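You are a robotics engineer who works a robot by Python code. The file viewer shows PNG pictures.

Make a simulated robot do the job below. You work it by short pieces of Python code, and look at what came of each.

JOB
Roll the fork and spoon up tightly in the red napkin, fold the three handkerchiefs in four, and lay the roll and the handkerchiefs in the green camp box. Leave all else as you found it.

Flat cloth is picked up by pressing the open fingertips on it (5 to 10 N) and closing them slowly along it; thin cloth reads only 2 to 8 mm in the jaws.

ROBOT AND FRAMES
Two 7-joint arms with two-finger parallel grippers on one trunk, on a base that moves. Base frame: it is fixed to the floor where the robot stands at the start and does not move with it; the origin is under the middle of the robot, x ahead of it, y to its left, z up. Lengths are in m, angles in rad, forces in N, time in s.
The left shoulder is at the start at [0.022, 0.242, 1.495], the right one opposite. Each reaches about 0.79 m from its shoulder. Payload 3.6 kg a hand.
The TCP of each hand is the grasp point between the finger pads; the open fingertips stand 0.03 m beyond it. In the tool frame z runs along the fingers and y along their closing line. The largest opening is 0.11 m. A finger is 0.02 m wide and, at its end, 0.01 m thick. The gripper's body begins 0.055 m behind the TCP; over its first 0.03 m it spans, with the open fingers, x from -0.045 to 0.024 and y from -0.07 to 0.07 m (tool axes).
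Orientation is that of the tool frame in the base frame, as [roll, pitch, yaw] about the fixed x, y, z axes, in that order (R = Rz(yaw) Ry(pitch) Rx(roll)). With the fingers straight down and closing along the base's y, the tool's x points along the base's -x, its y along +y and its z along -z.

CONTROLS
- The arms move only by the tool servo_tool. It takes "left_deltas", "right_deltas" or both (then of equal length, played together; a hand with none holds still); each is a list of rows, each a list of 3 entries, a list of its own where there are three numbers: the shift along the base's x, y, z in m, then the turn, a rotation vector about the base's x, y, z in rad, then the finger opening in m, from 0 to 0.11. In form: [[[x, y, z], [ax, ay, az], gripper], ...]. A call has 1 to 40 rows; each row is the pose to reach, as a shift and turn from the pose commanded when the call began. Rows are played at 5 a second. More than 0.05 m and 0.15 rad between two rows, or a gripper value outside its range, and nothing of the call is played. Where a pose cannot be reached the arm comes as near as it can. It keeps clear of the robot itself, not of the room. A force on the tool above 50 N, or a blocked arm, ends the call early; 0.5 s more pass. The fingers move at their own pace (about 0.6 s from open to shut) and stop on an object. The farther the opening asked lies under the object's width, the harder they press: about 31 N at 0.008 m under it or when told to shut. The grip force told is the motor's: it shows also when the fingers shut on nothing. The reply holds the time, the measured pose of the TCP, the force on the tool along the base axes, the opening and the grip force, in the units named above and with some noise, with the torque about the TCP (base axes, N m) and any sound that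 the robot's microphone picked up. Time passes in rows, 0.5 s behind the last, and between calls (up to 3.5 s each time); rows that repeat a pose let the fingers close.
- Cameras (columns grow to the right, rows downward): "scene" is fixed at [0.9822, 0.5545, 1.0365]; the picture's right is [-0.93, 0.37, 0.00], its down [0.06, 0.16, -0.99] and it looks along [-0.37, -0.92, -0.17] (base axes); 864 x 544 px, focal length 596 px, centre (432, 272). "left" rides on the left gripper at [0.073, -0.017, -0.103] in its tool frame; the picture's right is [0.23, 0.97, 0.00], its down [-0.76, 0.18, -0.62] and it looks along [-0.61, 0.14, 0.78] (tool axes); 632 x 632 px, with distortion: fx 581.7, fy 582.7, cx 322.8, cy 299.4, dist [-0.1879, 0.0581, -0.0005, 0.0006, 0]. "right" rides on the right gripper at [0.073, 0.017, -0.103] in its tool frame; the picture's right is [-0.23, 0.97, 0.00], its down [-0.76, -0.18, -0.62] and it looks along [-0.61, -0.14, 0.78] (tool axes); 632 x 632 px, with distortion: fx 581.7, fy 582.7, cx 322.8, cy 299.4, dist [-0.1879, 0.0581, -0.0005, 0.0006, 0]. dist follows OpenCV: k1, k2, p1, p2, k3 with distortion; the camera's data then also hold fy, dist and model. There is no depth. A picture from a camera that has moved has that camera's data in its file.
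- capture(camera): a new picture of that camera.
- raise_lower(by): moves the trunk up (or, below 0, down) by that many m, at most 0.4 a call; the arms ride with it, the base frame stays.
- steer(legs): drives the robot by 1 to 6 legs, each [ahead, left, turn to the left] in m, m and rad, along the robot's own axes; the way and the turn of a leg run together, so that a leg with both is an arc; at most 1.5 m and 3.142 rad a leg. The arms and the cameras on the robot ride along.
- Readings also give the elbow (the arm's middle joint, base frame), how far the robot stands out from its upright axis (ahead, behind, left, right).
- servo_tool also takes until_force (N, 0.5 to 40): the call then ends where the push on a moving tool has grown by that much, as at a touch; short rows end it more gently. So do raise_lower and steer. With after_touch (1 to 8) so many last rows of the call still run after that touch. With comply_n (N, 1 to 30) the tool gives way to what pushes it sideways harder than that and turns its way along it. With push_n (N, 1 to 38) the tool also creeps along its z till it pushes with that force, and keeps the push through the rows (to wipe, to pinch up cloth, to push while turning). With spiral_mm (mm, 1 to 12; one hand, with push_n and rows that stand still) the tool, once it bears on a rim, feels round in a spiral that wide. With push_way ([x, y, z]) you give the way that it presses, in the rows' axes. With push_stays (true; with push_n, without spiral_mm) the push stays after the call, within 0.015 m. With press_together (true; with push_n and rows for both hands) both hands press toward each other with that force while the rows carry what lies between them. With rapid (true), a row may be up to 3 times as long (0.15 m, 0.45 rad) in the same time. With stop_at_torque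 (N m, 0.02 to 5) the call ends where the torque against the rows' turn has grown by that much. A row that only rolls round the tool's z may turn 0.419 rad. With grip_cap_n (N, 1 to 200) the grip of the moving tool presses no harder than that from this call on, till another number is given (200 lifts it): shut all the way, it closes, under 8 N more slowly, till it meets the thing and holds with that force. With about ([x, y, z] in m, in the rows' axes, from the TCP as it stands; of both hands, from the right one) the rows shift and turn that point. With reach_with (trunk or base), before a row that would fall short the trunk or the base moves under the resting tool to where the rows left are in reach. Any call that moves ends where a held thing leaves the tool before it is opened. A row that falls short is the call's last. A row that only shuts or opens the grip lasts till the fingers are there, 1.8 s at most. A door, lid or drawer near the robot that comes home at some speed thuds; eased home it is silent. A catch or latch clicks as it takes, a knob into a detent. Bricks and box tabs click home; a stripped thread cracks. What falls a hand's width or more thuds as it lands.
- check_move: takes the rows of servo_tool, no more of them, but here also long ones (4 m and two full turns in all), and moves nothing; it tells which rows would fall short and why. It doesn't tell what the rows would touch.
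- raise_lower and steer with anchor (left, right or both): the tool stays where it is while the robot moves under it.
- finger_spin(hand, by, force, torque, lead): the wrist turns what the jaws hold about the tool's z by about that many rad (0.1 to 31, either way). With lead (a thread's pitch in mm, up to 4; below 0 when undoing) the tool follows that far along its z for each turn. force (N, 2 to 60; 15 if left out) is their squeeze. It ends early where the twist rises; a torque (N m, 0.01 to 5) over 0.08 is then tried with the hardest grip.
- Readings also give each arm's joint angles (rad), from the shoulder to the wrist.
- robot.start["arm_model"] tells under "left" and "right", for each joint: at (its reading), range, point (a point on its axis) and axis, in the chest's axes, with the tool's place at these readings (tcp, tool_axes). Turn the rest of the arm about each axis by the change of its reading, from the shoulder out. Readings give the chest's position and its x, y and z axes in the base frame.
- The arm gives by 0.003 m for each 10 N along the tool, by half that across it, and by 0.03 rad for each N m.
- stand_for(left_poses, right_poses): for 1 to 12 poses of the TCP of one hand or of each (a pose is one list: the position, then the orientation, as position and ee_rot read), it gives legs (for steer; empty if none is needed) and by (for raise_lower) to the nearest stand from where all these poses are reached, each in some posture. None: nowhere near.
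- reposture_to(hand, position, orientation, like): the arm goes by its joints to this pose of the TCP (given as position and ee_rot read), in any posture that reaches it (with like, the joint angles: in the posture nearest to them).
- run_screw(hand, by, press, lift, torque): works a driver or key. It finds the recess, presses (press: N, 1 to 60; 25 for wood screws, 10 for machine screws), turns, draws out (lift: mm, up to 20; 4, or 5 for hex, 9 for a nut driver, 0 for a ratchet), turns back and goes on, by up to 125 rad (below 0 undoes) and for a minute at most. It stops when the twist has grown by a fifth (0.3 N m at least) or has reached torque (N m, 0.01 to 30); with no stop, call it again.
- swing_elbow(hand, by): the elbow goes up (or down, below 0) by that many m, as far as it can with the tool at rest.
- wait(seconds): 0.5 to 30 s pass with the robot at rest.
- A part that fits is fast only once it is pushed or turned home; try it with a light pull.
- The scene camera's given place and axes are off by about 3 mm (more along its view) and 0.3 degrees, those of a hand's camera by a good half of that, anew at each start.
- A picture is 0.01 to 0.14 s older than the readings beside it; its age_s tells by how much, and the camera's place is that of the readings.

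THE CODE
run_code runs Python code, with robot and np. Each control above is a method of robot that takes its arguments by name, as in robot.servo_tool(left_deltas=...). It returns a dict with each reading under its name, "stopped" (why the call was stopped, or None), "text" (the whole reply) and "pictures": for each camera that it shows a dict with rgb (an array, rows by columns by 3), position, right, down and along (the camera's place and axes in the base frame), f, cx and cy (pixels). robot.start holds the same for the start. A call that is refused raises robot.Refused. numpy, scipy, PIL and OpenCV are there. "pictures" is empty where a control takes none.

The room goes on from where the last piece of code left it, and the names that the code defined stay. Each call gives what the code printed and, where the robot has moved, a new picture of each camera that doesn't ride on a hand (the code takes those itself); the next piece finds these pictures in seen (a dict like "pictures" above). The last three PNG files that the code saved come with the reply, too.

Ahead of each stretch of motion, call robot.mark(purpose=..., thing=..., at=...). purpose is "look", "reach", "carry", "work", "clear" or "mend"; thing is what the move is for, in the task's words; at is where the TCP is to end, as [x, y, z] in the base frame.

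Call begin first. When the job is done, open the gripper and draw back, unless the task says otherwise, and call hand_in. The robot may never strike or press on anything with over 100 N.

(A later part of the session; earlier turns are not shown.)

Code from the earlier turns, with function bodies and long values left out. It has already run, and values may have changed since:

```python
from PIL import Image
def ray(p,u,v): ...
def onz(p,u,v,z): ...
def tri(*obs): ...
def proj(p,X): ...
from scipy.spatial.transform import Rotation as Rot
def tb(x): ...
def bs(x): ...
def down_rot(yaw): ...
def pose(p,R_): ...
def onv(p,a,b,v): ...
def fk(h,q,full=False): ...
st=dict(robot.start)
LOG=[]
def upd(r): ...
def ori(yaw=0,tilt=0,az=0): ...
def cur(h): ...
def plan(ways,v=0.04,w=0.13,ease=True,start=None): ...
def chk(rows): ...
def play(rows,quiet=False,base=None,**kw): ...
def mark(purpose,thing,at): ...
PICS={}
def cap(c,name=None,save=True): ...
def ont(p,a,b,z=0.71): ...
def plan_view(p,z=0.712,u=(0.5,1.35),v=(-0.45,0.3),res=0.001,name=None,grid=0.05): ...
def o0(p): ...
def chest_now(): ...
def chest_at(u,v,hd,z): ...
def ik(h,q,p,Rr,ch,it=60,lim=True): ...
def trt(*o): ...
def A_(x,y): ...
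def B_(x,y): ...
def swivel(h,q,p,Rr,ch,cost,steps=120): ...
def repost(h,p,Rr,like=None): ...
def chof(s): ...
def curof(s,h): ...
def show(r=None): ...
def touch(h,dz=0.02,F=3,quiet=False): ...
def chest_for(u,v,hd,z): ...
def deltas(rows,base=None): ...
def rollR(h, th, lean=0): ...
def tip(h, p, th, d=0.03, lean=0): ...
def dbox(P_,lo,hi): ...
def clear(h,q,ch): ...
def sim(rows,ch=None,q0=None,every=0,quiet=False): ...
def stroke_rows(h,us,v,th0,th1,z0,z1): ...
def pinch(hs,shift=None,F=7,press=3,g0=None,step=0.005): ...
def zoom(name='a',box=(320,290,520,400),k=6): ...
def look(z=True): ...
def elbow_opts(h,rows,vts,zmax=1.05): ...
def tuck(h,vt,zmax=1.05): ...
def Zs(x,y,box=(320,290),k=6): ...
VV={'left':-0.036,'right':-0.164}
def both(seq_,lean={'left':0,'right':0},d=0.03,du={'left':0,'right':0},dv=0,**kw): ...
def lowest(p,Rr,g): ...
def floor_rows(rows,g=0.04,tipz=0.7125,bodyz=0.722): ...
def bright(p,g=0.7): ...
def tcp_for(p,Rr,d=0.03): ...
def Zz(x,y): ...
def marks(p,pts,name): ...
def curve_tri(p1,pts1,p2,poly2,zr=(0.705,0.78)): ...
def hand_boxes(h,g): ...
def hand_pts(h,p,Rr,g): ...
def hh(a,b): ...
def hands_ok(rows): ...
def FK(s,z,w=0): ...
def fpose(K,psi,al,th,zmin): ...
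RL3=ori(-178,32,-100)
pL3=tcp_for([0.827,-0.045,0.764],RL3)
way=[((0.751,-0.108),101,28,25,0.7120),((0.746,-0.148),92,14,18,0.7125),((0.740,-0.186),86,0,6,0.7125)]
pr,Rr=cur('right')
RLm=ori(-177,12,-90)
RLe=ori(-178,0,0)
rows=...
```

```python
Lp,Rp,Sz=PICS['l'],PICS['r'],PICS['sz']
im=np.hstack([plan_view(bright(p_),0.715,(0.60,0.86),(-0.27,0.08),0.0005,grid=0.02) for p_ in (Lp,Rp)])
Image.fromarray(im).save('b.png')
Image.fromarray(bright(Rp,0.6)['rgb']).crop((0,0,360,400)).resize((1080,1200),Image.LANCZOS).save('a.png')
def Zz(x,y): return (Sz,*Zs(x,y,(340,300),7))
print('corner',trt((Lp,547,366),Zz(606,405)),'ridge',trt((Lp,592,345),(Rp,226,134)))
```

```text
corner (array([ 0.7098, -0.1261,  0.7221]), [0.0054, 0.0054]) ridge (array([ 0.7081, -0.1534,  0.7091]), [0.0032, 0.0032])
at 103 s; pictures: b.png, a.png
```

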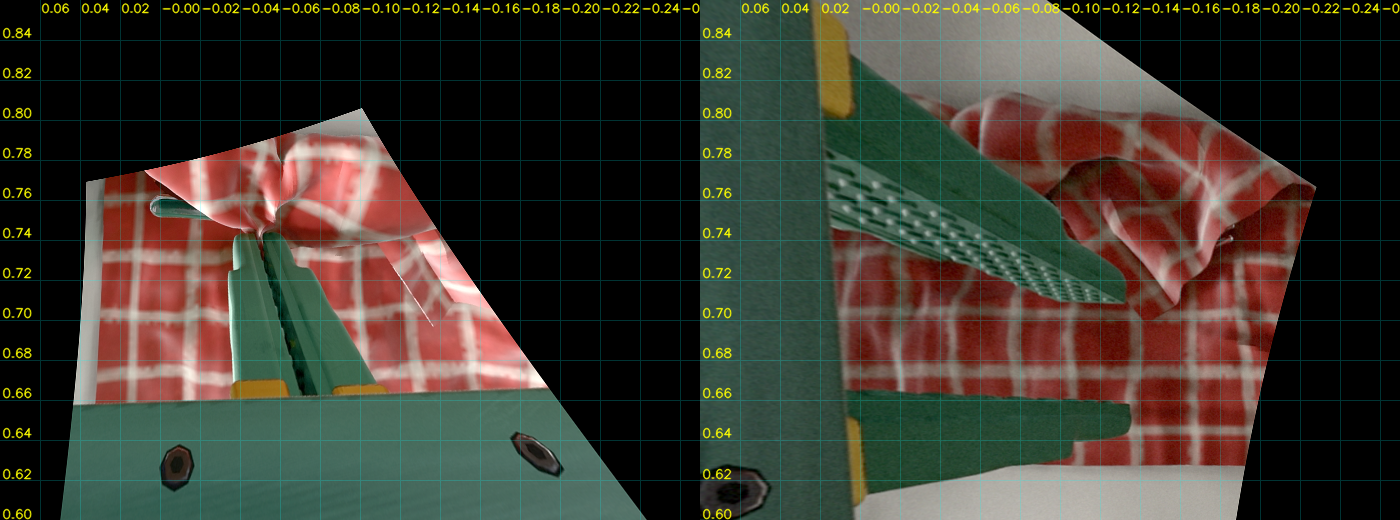

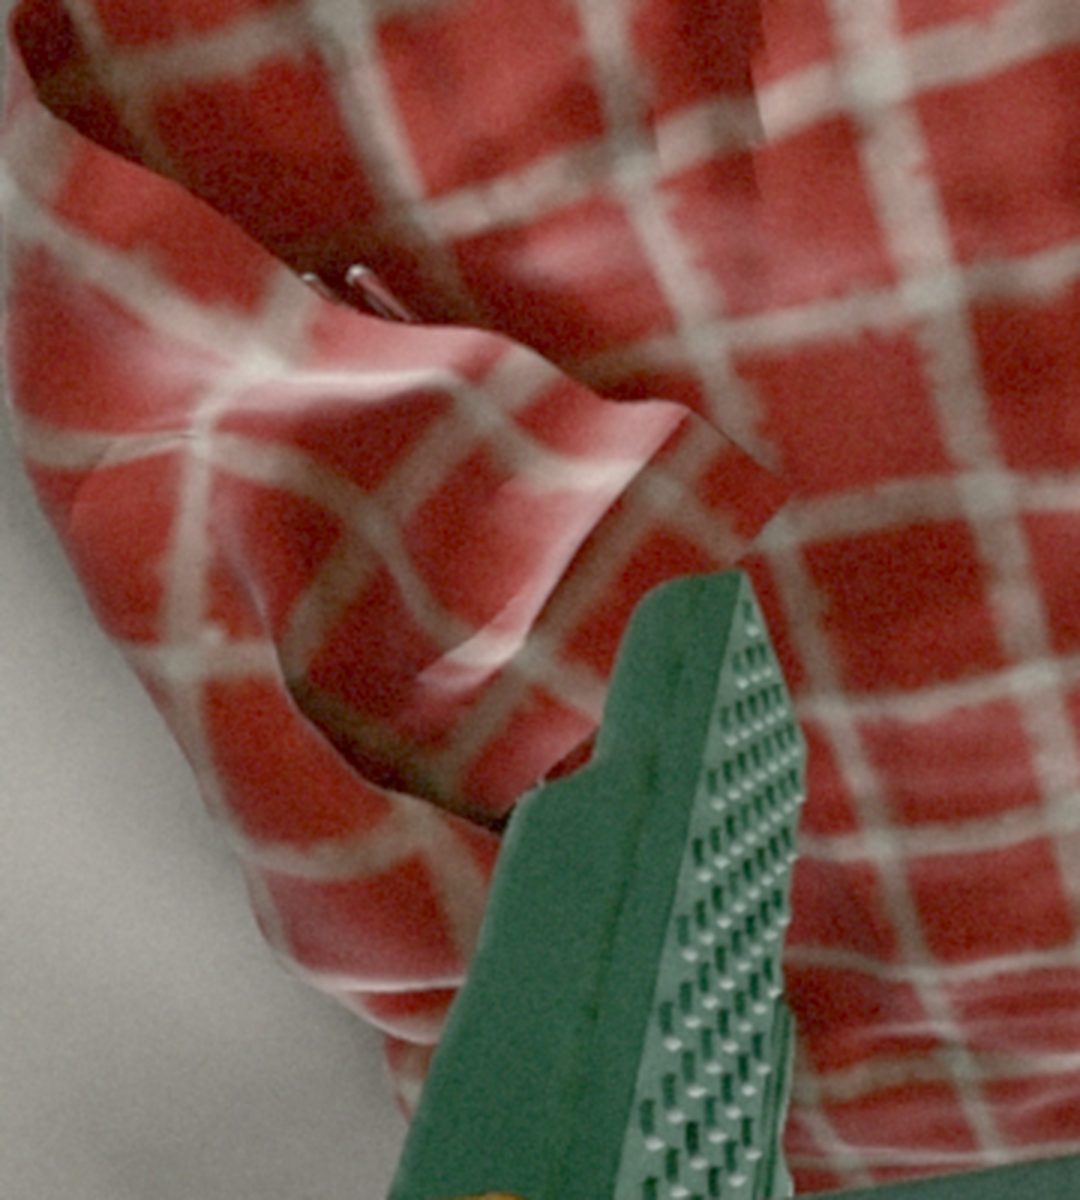

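```python
pl,Rl=cur('left');RC=ori(15)
rows=plan({'left':[(pl,None,0.014,1),(pl+[0,0.002,0.003],None,0.028,1),(pl+[-0.004,0.008,0.04],None,0.03,2),([0.69,0.04,0.83],ori(-105,8,-100),0.03)],
           'right':[(None,None,0.03),(None,None,0.03),([0.675,-0.178,0.812],ori(72),0.028),(tcp_for([0.712,-0.155,0.755],RC),RC,0.026)]},w=0.145)
_=sim(rows)
if hands_ok(rows)>0.01 and min(sim.info[h][1] for h in VV)>0.015:
    mark('reach','red napkin',tcp_for([0.712,-0.153,0.713],RC));r=play(rows)
cap('left','l',save=False);cap('right','r');_=zoom(box=(340,300,500,400),k=7)
Lp,Rp,Sz=PICS['l'],PICS['r'],PICS['sz']
Image.fromarray(np.hstack([plan_view(bright(p_),0.715,(0.60,0.86),(-0.27,0.08),0.0005,grid=0.02) for p_ in (Lp,Rp)])).save('b.png')
```

```text
left q [ 0.95  0.42 -1.35  1.83  1.53 -1.81 -0.01] err 0.0000 elbow [0.582 0.333 1.021] room 0.151 body 0.100 limit 0.38
right q [ 0.15 -0.32 -0.02  1.83  0.55 -2.36  0.62] err 0.0002 elbow [ 0.428 -0.165  0.921] room 0.090 body -0.025 limit 0.08
hands gap 0.024 (row 3), lowest body z 0.801, room 0.122
  >> left joints allow a turn about the tool's z of: [2.967, -2.967]
  >> right joints allow a turn about the tool's z of: [0.0, -4.363]
l [0.6898 0.0393 0.8299] z [-0.02 -0.14 -0.99] x [ 0.25  0.96 -0.14] w 0.0311 g 0.0 F [ 0.2 -0.5  0.7] elb [0.581 0.333 1.021] q [ 0.95  0.42 -1.35  1.83  1.53 -1.81 -0.01]
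r [ 0.7125 -0.1559  0.7846] z [-0.  0. -1.] x [-0.97 -0.26  0.  ] w 0.0272 g 0.0 F [-0.3 -0.3  0.1] elb [ 0.44  -0.23   0.908] q [ 0.18 -0.09 -0.21  1.83  0.88 -2.46  0.95]
t 106.4 base [ 0.314 -0.027] 3.4 chest [ 0.361 -0.026  1.218] cx [ 0.991  0.061 -0.121]
at 106 s; pictures: scene, r.png, a.png, b.png
```

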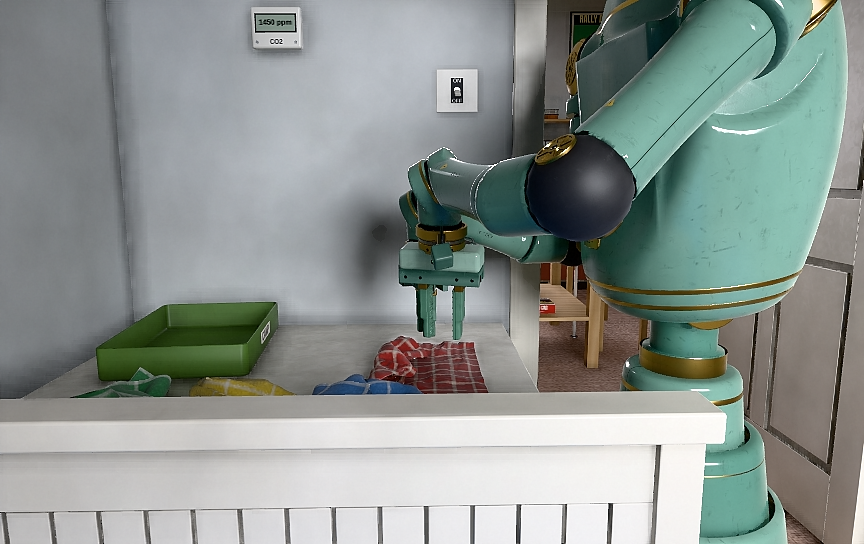

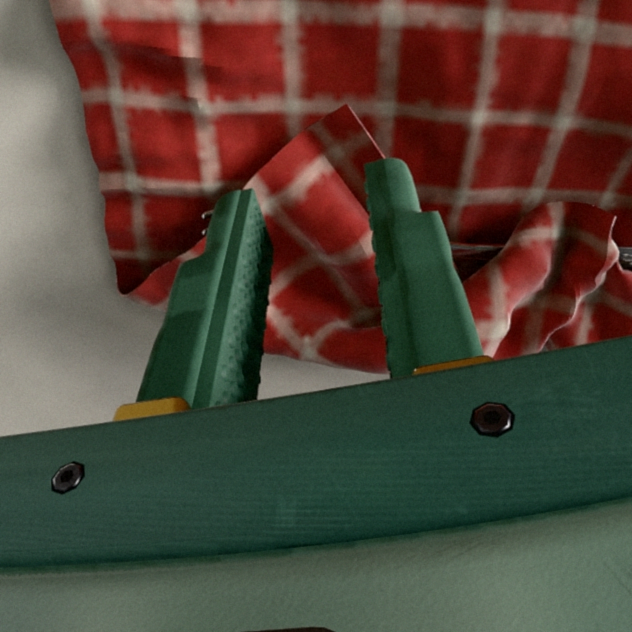

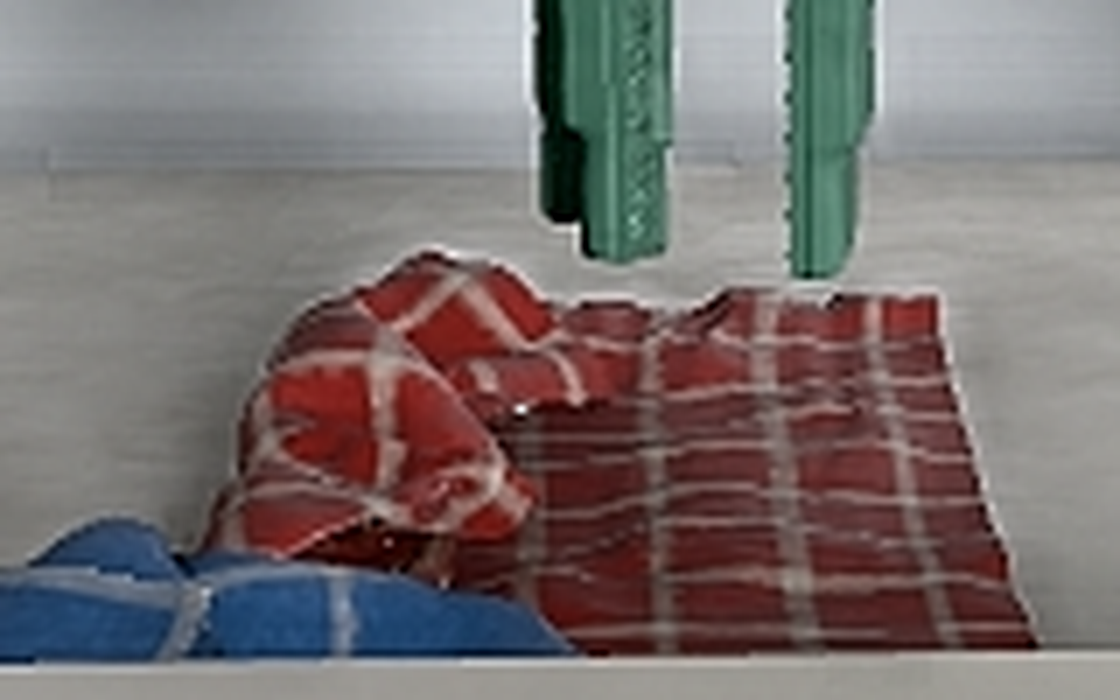

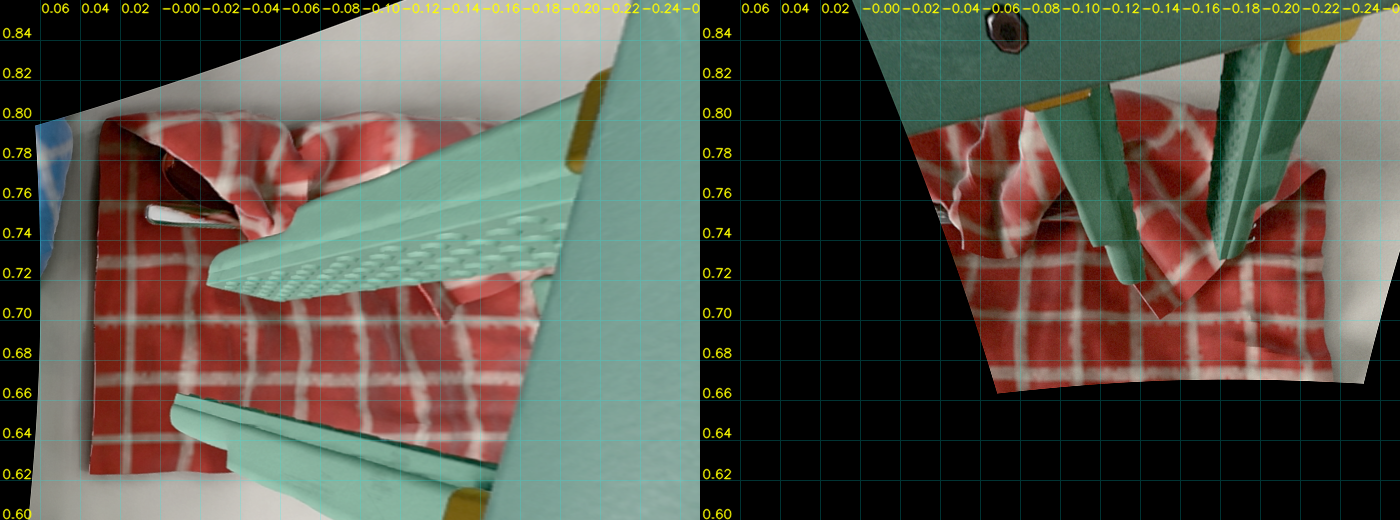

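```python
Image.fromarray(bright(Lp,0.6)['rgb']).crop((330,20,632,400)).resize((906,1140),Image.LANCZOS).save('a.png')
Image.fromarray(bright(Rp,0.55)['rgb']).crop((400,150,632,400)).resize((928,1000),Image.LANCZOS).save('b.png')
Image.fromarray(bright(Sz,0.7)['rgb']).crop((362,330,432,395)).resize((1120,1040),Image.LANCZOS).save('c.png')
```

```text
at 106 s; pictures: a.png, b.png, c.png
```

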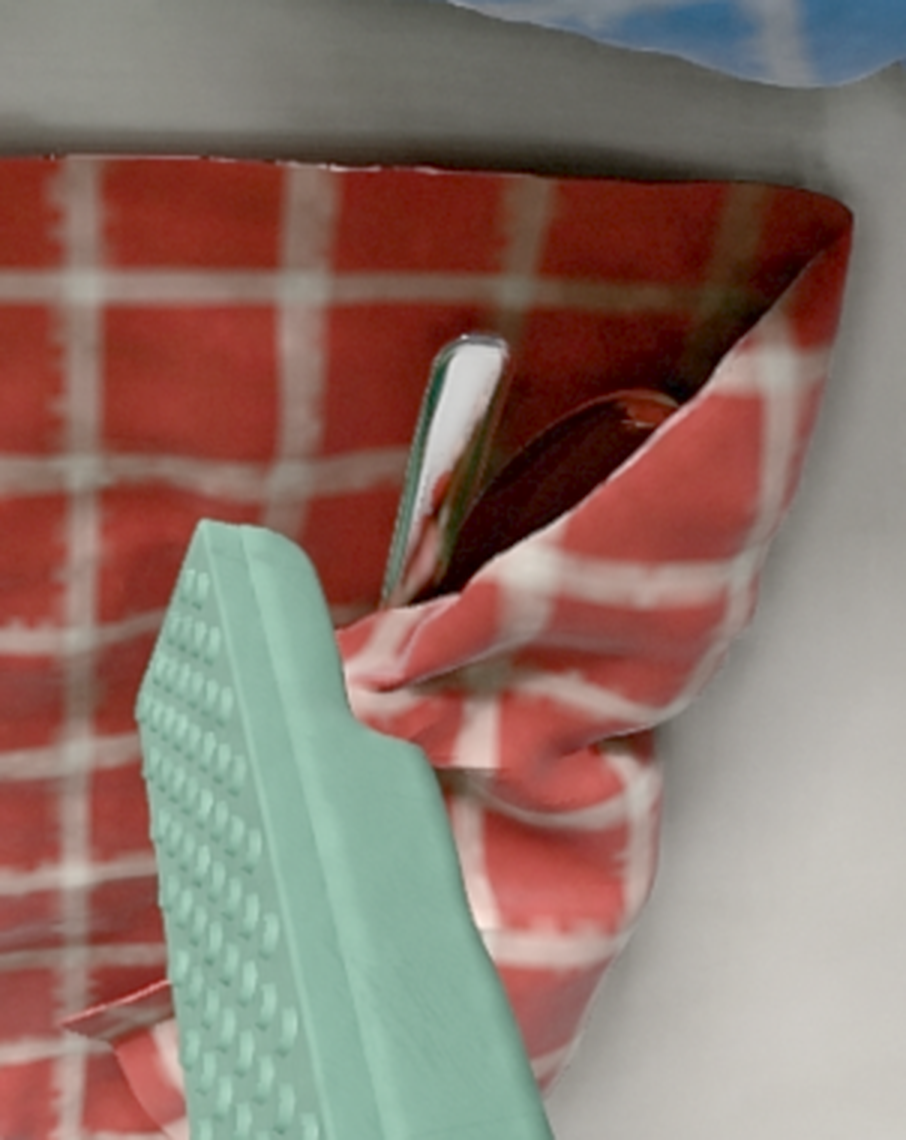

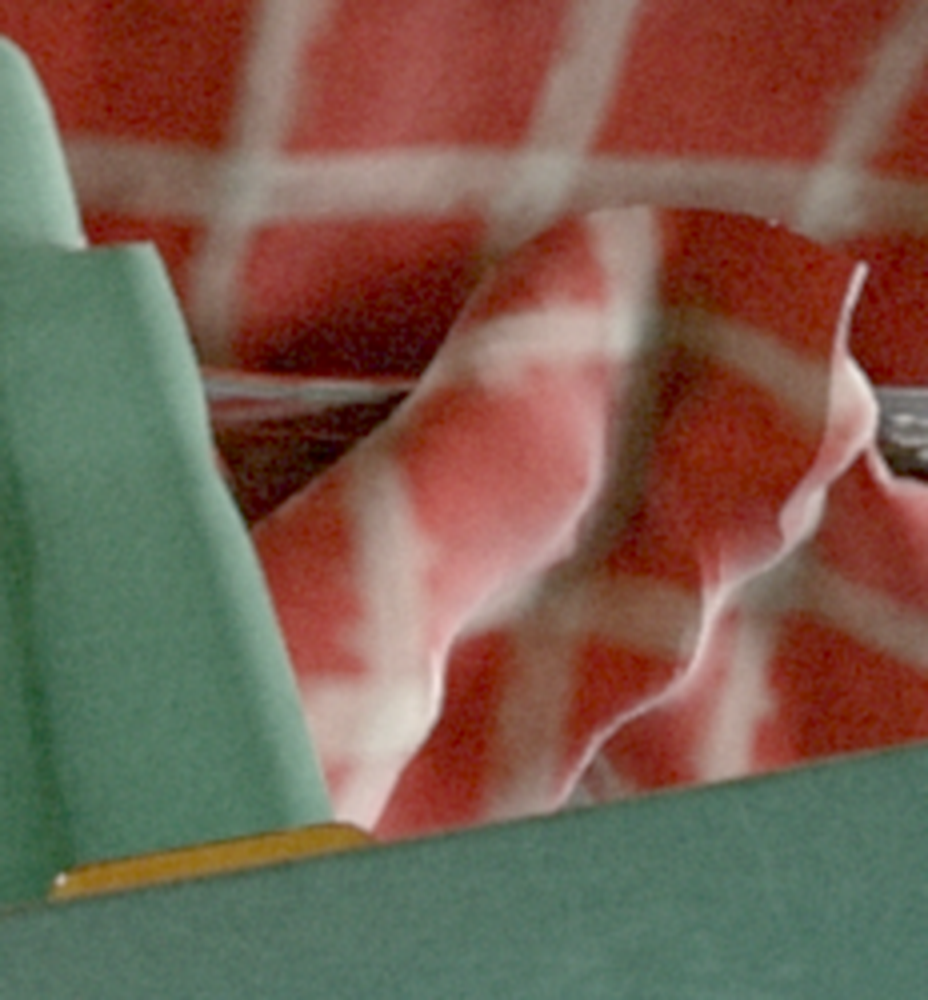

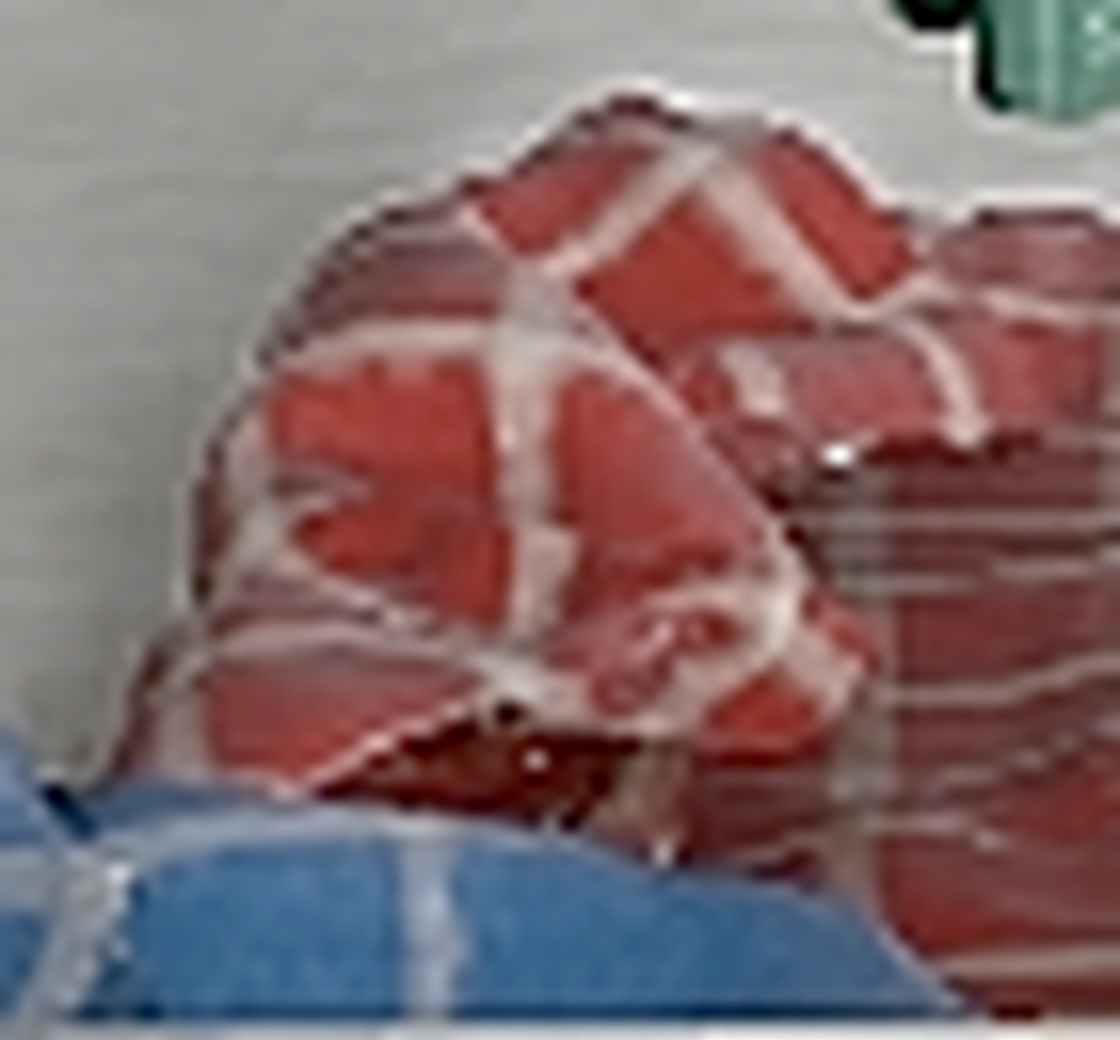

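```python
RC=ori(20);pc=np.array([0.712,-0.155,0.7128])
rows=plan({'right':[(tcp_for(pc+[0,0,0.01],RC),RC,0.026),(tcp_for(pc,RC),RC,0.026,2),(None,None,0.014,1),(None,None,0.0,1),(None,None,0.0,1)]})
r=play(rows,grip_cap_n=200)
cap('right','r0')
if st['right_width']>0.0004:
    RC2=ori(5)
    mark('work','red napkin',tcp_for([0.712,-0.203,0.718],RC2))
    rows=plan({'right':[(tcp_for([0.713,-0.168,0.728],ori(15)),ori(15),0,3),(tcp_for([0.714,-0.203,0.722],RC2),RC2,0,4)]})
    r=play(rows)
cap('left','l');_=zoom(box=(340,300,500,400),k=7)
```

```text
>> right joints allow a turn about the tool's z of: [0.524, -4.363]
l [0.6898 0.039  0.8299] z [-0.02 -0.14 -0.99] x [ 0.26  0.96 -0.14] w 0.0311 g 0.0 F [0.3 0.  0.4] elb [0.582 0.333 1.021] q [ 0.95  0.42 -1.35  1.83  1.53 -1.81 -0.01]
r [ 0.7112 -0.1546  0.7431] z [ 0. -0. -1.] x [-0.94 -0.34 -0.  ] w 0.0 g 24.2 F [-0.2 -0.2  0.3] elb [ 0.444 -0.262  0.906] q [ 0.19  0.03 -0.32  1.71  0.83 -2.2   0.82]
t 113.1 base [ 0.314 -0.027] 3.4 chest [ 0.361 -0.025  1.218] cx [ 0.991  0.061 -0.121]
at 113 s; pictures: scene, r0.png, l.png, a.png
```

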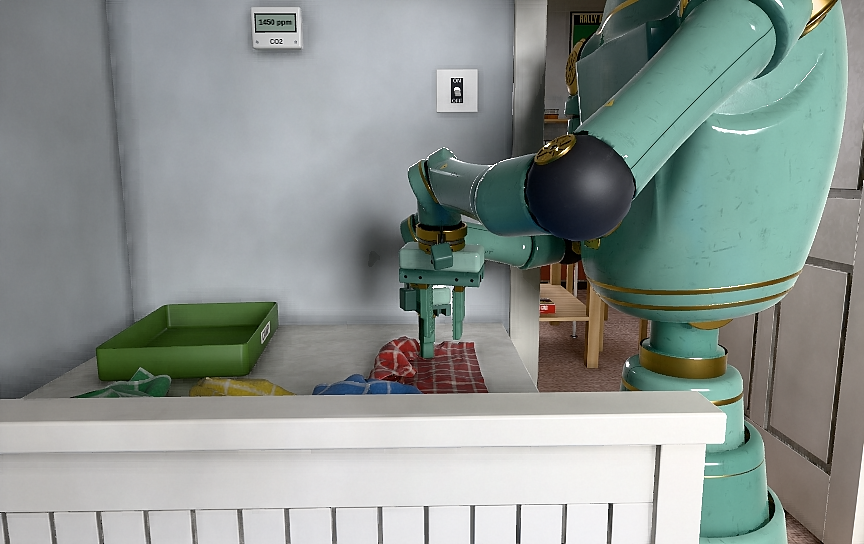

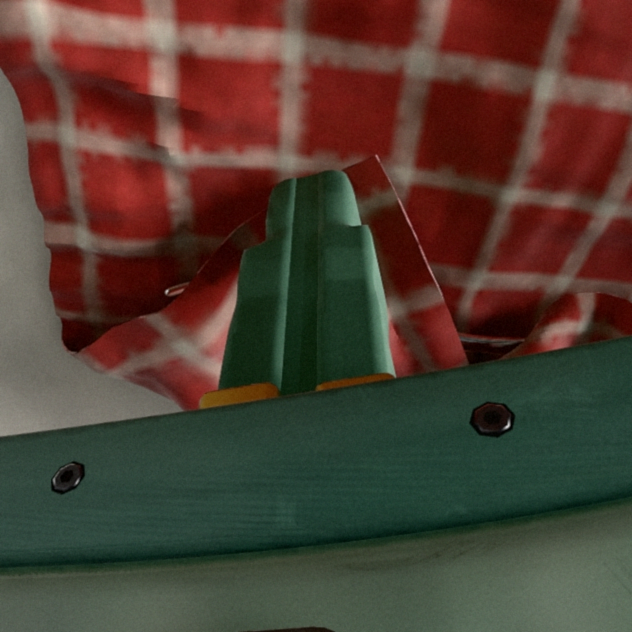

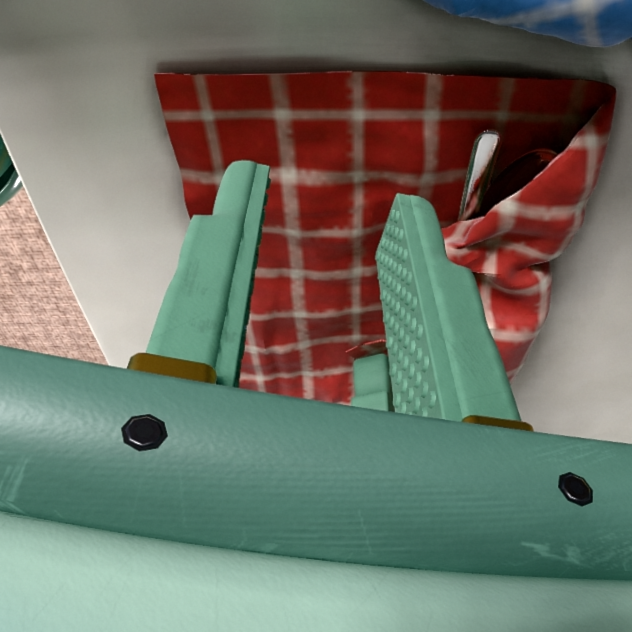

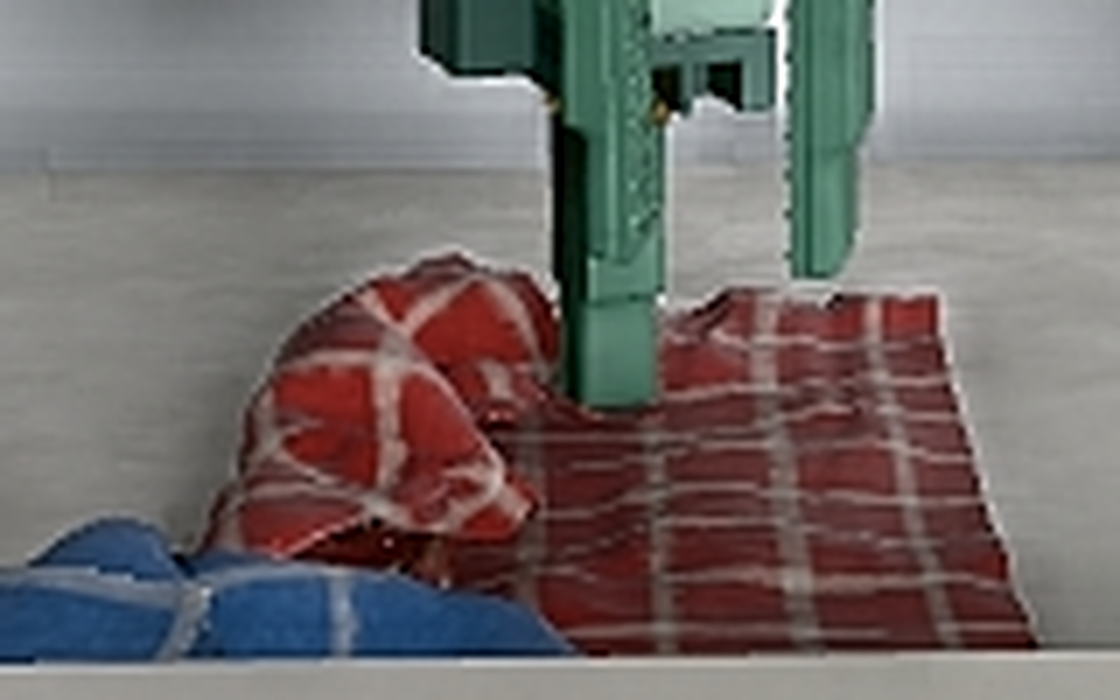

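```python
Lp,Sz=PICS['l'],PICS['sz']
print('near right',[ont(Sz,*Zs(940,297,(340,300),7),z) for z in(0.711,0.716)],'near left',ont(Lp,156,73,0.711),ont(Lp,190,216,0.711))
def latR(h,th,yaw=None): return Rot.from_rotvec([0,-np.radians(th),0])*ori({'left':-180,'right':0}[h] if yaw is None else yaw)
def latpose(h,u,v,z,th,yaw=None):
    """(u,v,z): the lowest edge of the fingertips"""
    Rr=latR(h,th,yaw);c=np.array([u,v,z])+0.01*np.sign(th)*np.array([np.cos(np.radians(th)),0,np.sin(np.radians(th))])*min(1,abs(th)/10)
    return tcp_for(c,Rr),Rr
VA={'left':0.003,'right':-0.178}
rows=plan({'left':[(None,ori(-125,8,-60),0.03),(*latpose('left',0.632,VA['left'],0.75,22),0.03),(*latpose('left',0.632,VA['left'],0.716,22),0.03,2)],
           'right':[(cur('right')[0]+[-0.005,0,0.03],None,0.01),(*latpose('right',0.634,VA['right'],0.75,22),0.03),(*latpose('right',0.634,VA['right'],0.716,22),0.03,2)]})
q=sim(rows);hands_ok(rows);chk(rows)
s={h:rows[h][-1][:2] for h in VA}
rw=plan({h:[(*latpose(h,u_,VA[h]*0.93-0.006,z_,th),0) for u_,z_,th in [(0.645,0.77,18),(0.68,0.84,10),(0.75,0.81,0),(0.80,0.725,-5)]] for h in VA},start=s);_=sim(rw,q0=q,every=2);hands_ok(rw)
```

```text
near right [array([ 0.6202, -0.2408,  0.711 ]), array([ 0.6218, -0.2238,  0.716 ])] near left [0.6227 0.0338 0.711 ] [ 0.6231 -0.0372  0.711 ]
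left q [ 0.9   0.26 -1.82  1.84  0.86 -1.77 -0.85] err 0.0000 elbow [0.573 0.284 0.991] room 0.121 body 0.050 limit 0.55
right q [-0.24  0.24 -0.45  2.11  0.33 -1.63  1.07] err 0.0000 elbow [ 0.316 -0.333  0.92 ] room 0.075 body 0.047 limit 0.29
hands gap 0.034 (row 9), lowest body z 0.784, room 0.132
13 rows: every row is in reach
    0 [ 0.94  0.26 -1.76  1.89  0.99 -1.85 -0.85] 0.0 [0.583 0.284 1.   ] 0.136 0.062
    2 [ 1.04  0.27 -1.65  1.96  1.27 -1.97 -0.85] 0.0 [0.606 0.286 1.027] 0.166 0.088
    4 [ 1.14  0.26 -1.55  1.91  1.52 -2.   -0.92] 0.0 [0.626 0.285 1.055] 0.194 0.129
    6 [ 1.13  0.17 -1.44  1.49  1.61 -1.88 -1.31] 0.0001 [0.629 0.259 1.051] 0.19 0.143
    8 [ 1.07  0.05 -1.39  1.11  1.54 -1.75 -1.62] 0.0001 [0.624 0.22  1.039] 0.176 0.12
left q [ 1.05 -0.04 -1.38  0.87  1.5  -1.65 -1.79] err 0.0002 elbow [0.619 0.192 1.033] room 0.136 body 0.062 limit 0.36
    0 [-0.21  0.18 -0.41  2.18  0.42 -1.81  1.07] 0.0 [ 0.322 -0.313  0.915] 0.082 0.062
    2 [-0.12 -0.02 -0.29  2.28  0.63 -2.25  1.07] 0.0002 [ 0.348 -0.252  0.906] 0.09 0.027
    4 [ 0.06 -0.3  -0.12  2.24  0.76 -2.66  1.07] 0.0 [ 0.399 -0.17   0.917] 0.09 -0.034
    6 [ 0.33 -0.32  0.04  1.84  0.79 -2.7   1.08] 0.0001 [ 0.478 -0.162  0.932] 0.09 0.002
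    8 [ 0.44 -0.15 -0.05  1.51  0.8  -2.42  1.05] 0.0 [ 0.515 -0.209  0.932] 0.09 0.053
right q [ 0.48 -0.08 -0.11  1.33  0.78 -2.24  1.  ] err 0.0002 elbow [ 0.53  -0.227  0.936] room 0.082 body -0.034 limit 0.06
hands gap 0.022 (row 1), lowest body z 0.808, room 0.158
at 113 s; pictures: scene
```

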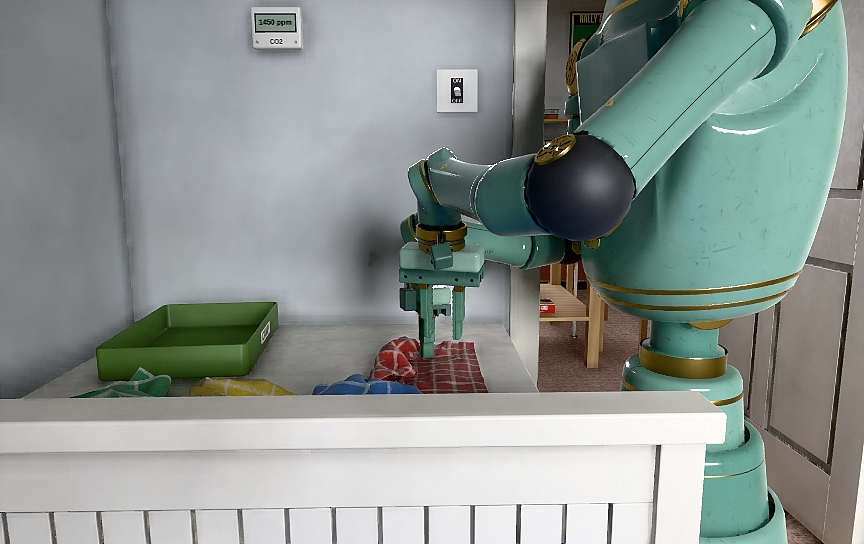

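```python
VA={'left':0.002,'right':-0.183}
rows=plan({'left':[(None,ori(-125,8,-60),0.03),(*latpose('left',0.631,VA['left'],0.75,22),0.03),(*latpose('left',0.630,VA['left'],0.722,22),0.03,2)],
           'right':[(cur('right')[0]+[-0.005,0,0.03],None,0.0),(*latpose('right',0.632,VA['right'],0.75,22),0.03),(*latpose('right',0.631,VA['right'],0.722,22),0.03,2)]})
mark('reach','red napkin',rows['right'][-1][0])
r=play(rows)
cap('left','l');cap('right','r')
Lp,Rp=PICS['l'],PICS['r']
Image.fromarray(np.hstack([plan_view(bright(p_),0.711,(0.56,0.76),(-0.27,0.08),0.0005,grid=0.02) for p_ in (Lp,Rp)])).save('b.png')
```

```text
>> left joints allow a turn about the tool's z of: [2.618, -3.665]
  >> right joints allow a turn about the tool's z of: [0.698, -5.76]
l [0.6291 0.0027 0.7537] z [ 0.37  0.   -0.93] x [ 0.93 -0.    0.37] w 0.0311 g 0.1 F [0.3 0.2 0.4] elb [0.577 0.284 0.995] q [ 0.92  0.26 -1.83  1.86  0.89 -1.79 -0.83]
r [ 0.6286 -0.1823  0.7538] z [ 0.38 -0.   -0.93] x [-0.93 -0.   -0.38] w 0.0303 g 0.2 F [0.4 0.  0.2] elb [ 0.311 -0.335  0.923] q [-0.26  0.25 -0.44  2.14  0.33 -1.64  1.05]
t 116.1 base [ 0.314 -0.027] 3.4 chest [ 0.361 -0.025  1.219] cx [ 0.991  0.061 -0.12 ]
at 116 s; pictures: scene, l.png, r.png, b.png
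```

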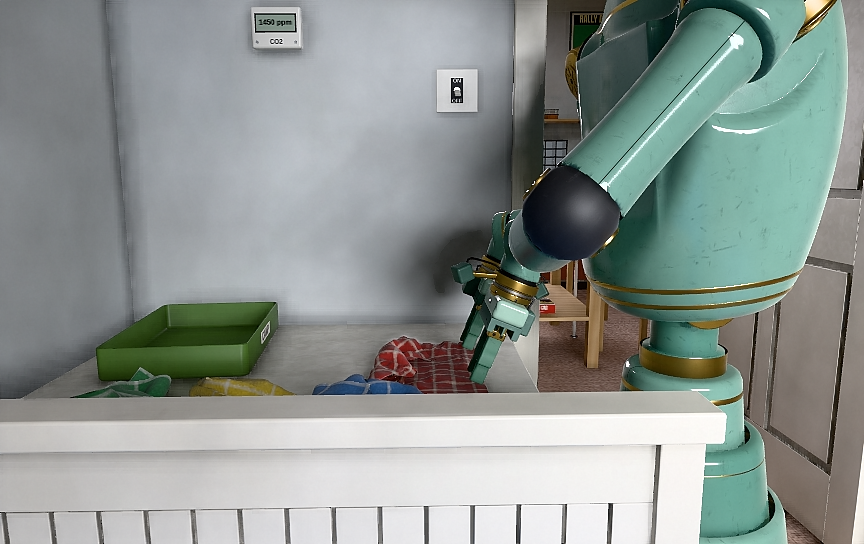

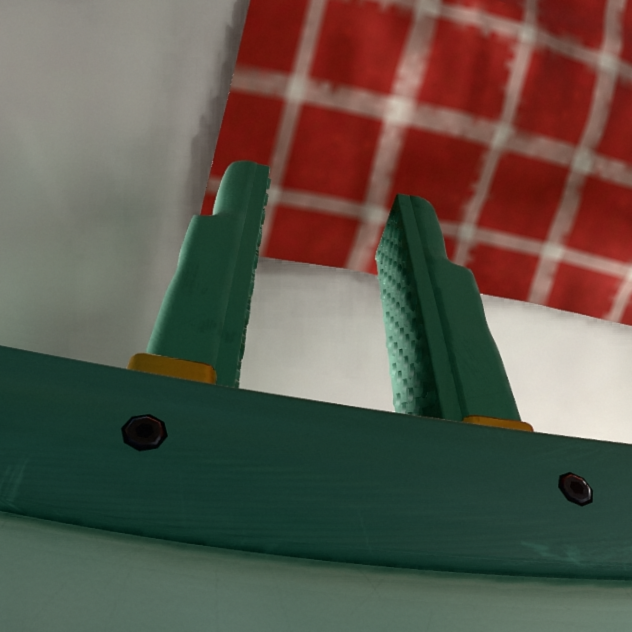

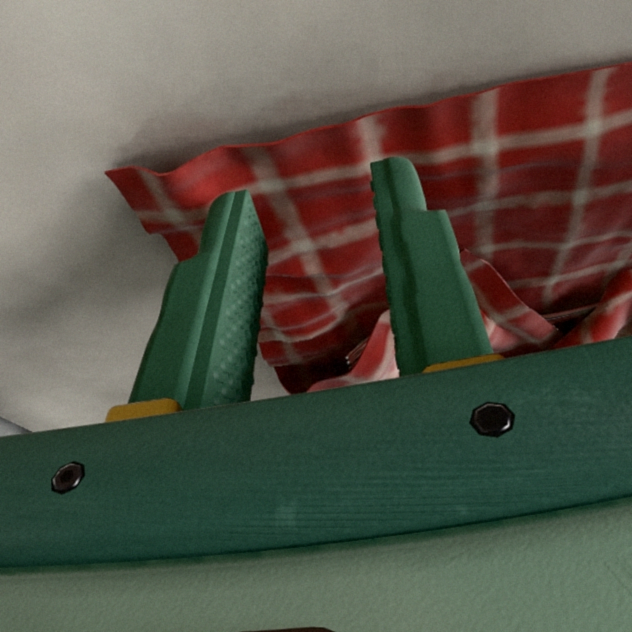

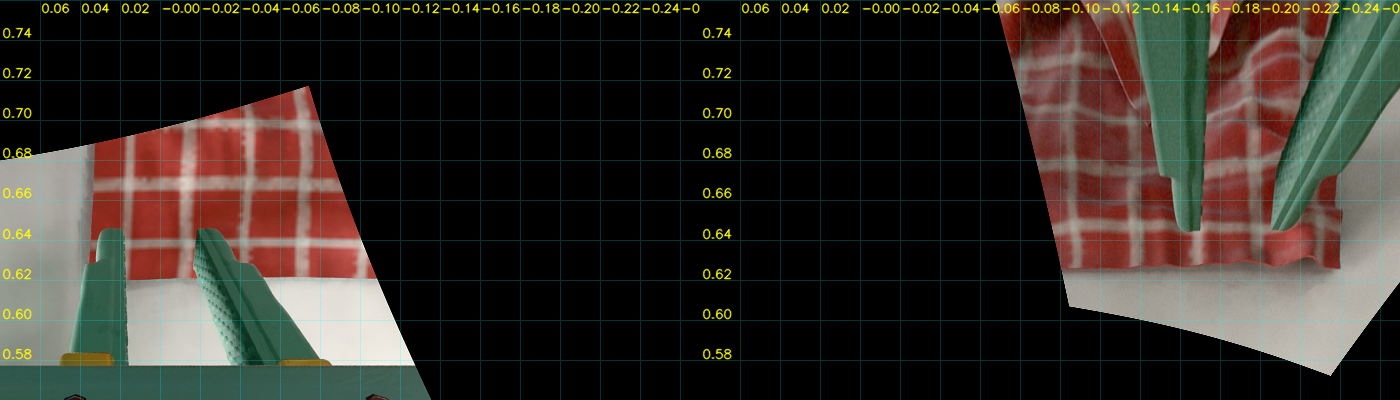

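```python
rows=plan({'left':[(*latpose('left',0.628,VA['left'],0.714,22),0.03,2)],'right':[(*latpose('right',0.632,VA['right'],0.7145,22),0.03,2)]})
r=play(rows,quiet=True)
r=pinch(['left','right'],{'left':[0,-0.011,0],'right':[0,0.009,0]},F=6.5,press=2)
cap('left','l0');cap('right','r0')
```

```text
>> left joints allow a turn about the tool's z of: [2.618, -3.491]
  >> right joints allow a turn about the tool's z of: [0.698, -5.76]
l [ 0.6254 -0.0101  0.7391] z [ 0.38  0.   -0.92] x [ 0.92 -0.    0.38] w 0.0015 g 30.7 F [1. 1. 6.] elb [0.573 0.269 0.987] q [ 0.89  0.22 -1.84  1.79  0.84 -1.76 -0.83]
r [ 0.6307 -0.175   0.7424] z [ 0.37 -0.01 -0.93] x [-0.93  0.   -0.37] w 0.0078 g 7.3 F [ 0.  -1.5  6.5] elb [ 0.315 -0.328  0.92 ] q [-0.24  0.23 -0.45  2.09  0.3  -1.61  1.06]
t 123.7 base [ 0.314 -0.027] 3.4 chest [ 0.36  -0.025  1.219] cx [ 0.991  0.061 -0.12 ]
at 124 s; pictures: scene, l0.png, r0.png
```

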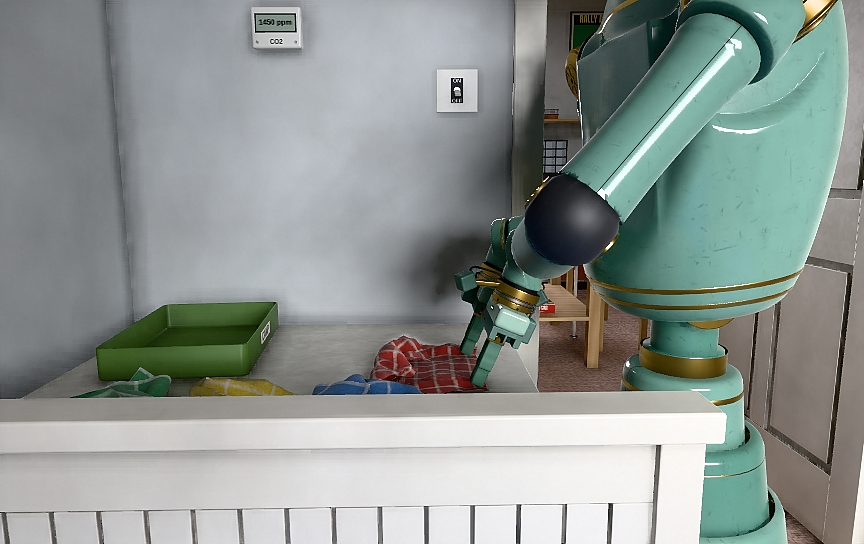

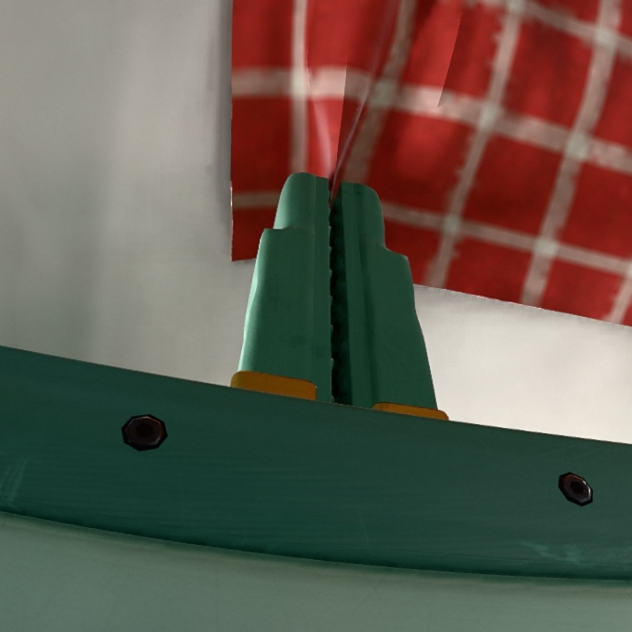

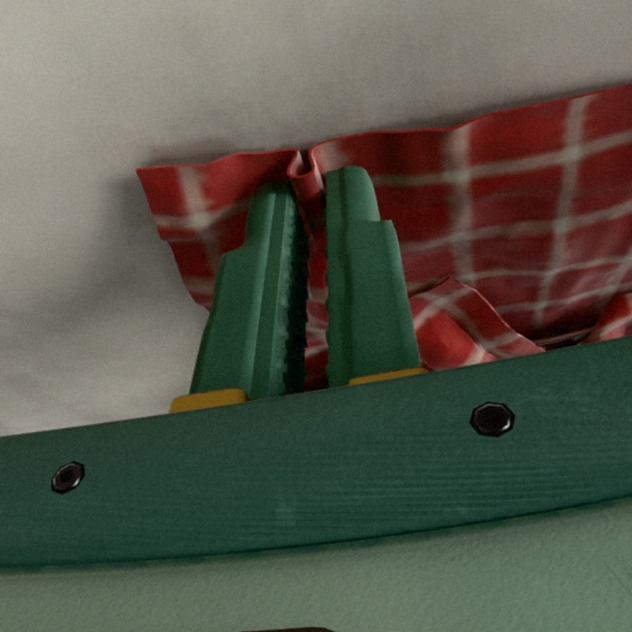

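```python
print(LOG[-1]['text'][-300:])
p,Rr=cur('right')
r=play({'right':[(p,Rr,0.0)]*2})
```

```text
z of: [0.698, -5.76]
trunk travel left (down, up): [-0.332, 0.432]
robot x, y, heading: [0.2849, -0.1358, -0.298]
stands out: [0.36, 0.33, 0.34, 0.36]
chest position: [0.3284, -0.1496, 1.2188]
chest axes: [[0.9494, -0.2902, -0.12], [0.2923, 0.9563, -0.0001], [0.1148, -0.035, 0.9928]]
stops so far: 1
  >> right joints allow a turn about the tool's z of: [0.698, -5.76]
l [ 0.6254 -0.0101  0.7391] z [ 0.38  0.   -0.92] x [ 0.92 -0.    0.38] w 0.0015 g 31.6 F [1.1 1.1 6.3] elb [0.573 0.269 0.987] q [ 0.89  0.22 -1.84  1.79  0.84 -1.76 -0.83]
r [ 0.6307 -0.175   0.7424] z [ 0.37 -0.01 -0.93] x [-0.93  0.   -0.37] w 0.0078 g 7.1 F [ 0.  -1.5  6.5] elb [ 0.315 -0.328  0.92 ] q [-0.24  0.23 -0.45  2.09  0.3  -1.61  1.06]
t 124.2 base [ 0.314 -0.027] 3.4 chest [ 0.36  -0.025  1.219] cx [ 0.991  0.061 -0.12 ]
at 124 s; pictures: scene
```

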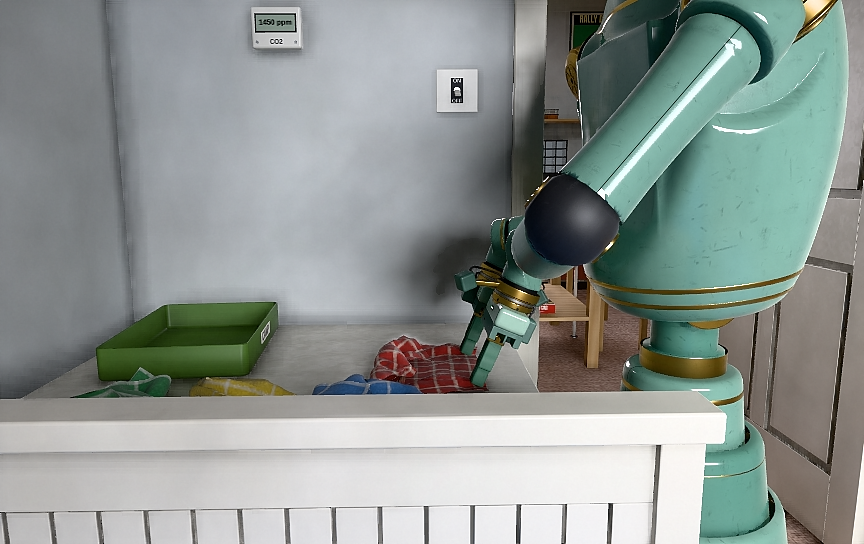

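```python
p,Rr=cur('right')
r=play({'right':[(p,Rr,0.010),(p,Rr,0.0),(p,Rr,0.0)]})
```

```text
>> right joints allow a turn about the tool's z of: [0.698, -5.76]
l [ 0.6254 -0.0101  0.7391] z [ 0.38  0.   -0.92] x [ 0.92 -0.    0.38] w 0.0015 g 30.7 F [0.8 0.9 6.3] elb [0.573 0.269 0.987] q [ 0.89  0.22 -1.84  1.79  0.84 -1.76 -0.83]
r [ 0.6308 -0.1751  0.7426] z [ 0.37 -0.   -0.93] x [-0.93  0.   -0.37] w 0.0075 g 12.3 F [ 0.2 -0.2  1. ] elb [ 0.315 -0.328  0.92 ] q [-0.24  0.22 -0.45  2.09  0.3  -1.61  1.06]
t 131.1 base [ 0.314 -0.027] 3.4 chest [ 0.36  -0.025  1.219] cx [ 0.991  0.061 -0.12 ]
at 131 s; pictures: scene
```

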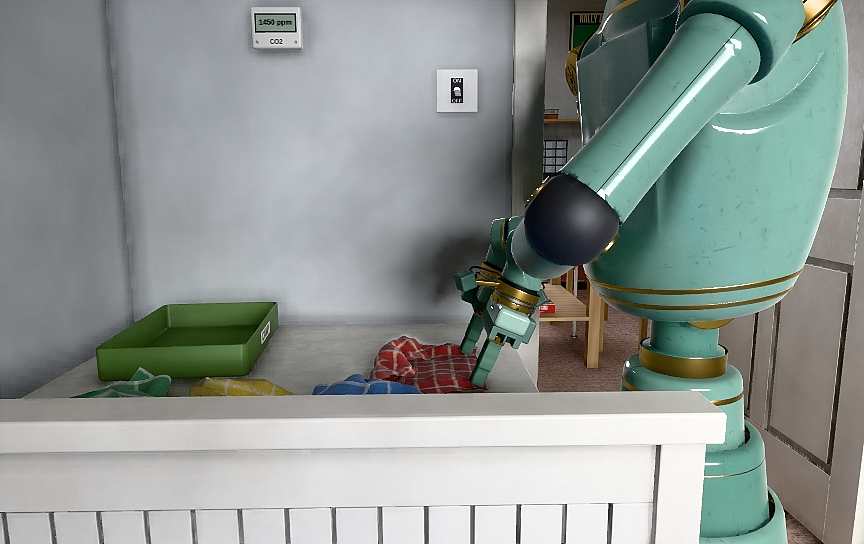

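```python
VA={'left':-0.012,'right':-0.174}
UW={'left':[0.630,0.655,0.697],'right':[0.642,0.682,0.700]}
rows=plan({h:[(*latpose(h,u_,VA[h],z_,th),0,3) for u_,z_,th in zip(UW[h],[0.76,0.80,0.834],[20,17,12])] for h in VA},v=0.025)
_=sim(rows);hands_ok(rows);chk(rows)
mark('work','red napkin',rows['right'][-1][0])
r=play(rows)
cap('left','l');cap('right','r');_=zoom(box=(340,270,520,400),k=6)
```

```text
left q [ 1.13  0.23 -1.54  1.84  1.46 -1.97 -0.97] err 0.0000 elbow [0.626 0.276 1.053] room 0.126 body 0.049 limit 0.56
right q [ 0.09 -0.24 -0.13  2.18  0.74 -2.56  1.05] err 0.0000 elbow [ 0.41  -0.187  0.913] room 0.083 body -0.012 limit 0.17
hands gap 0.016 (row 2), lowest body z 0.795, room 0.158
9 rows: every row is in reach
  >> left joints allow a turn about the tool's z of: [2.618, -3.491]
  >> right joints allow a turn about the tool's z of: [2.094, -5.76]
  >> the right forearm leant on something, up to 33 N
  >> stopped in row 1 (right hand): the arm was blocked (forearm on something outside); the commanded pose is now the measured one
l [ 0.6254 -0.0106  0.7393] z [ 0.38  0.   -0.92] x [ 0.92 -0.    0.38] w 0.0015 g 31.2 F [0.1 0.1 1.1] elb [0.573 0.269 0.988] q [ 0.89  0.22 -1.84  1.78  0.84 -1.76 -0.83]
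r [ 0.6286 -0.1745  0.7423] z [ 0.37 -0.01 -0.93] x [-0.93  0.   -0.37] w 0.0075 g 12.3 F [ 0.5 -0.5  2.3] elb [ 0.401 -0.415  0.942] q [ 0.04  0.57 -0.86  2.09  0.47 -1.68  1.56]
t 132.5 base [ 0.314 -0.027] 3.3 chest [ 0.36  -0.025  1.219] cx [ 0.991  0.059 -0.12 ]
at 132 s; pictures: scene, l.png, r.png, a.png
```

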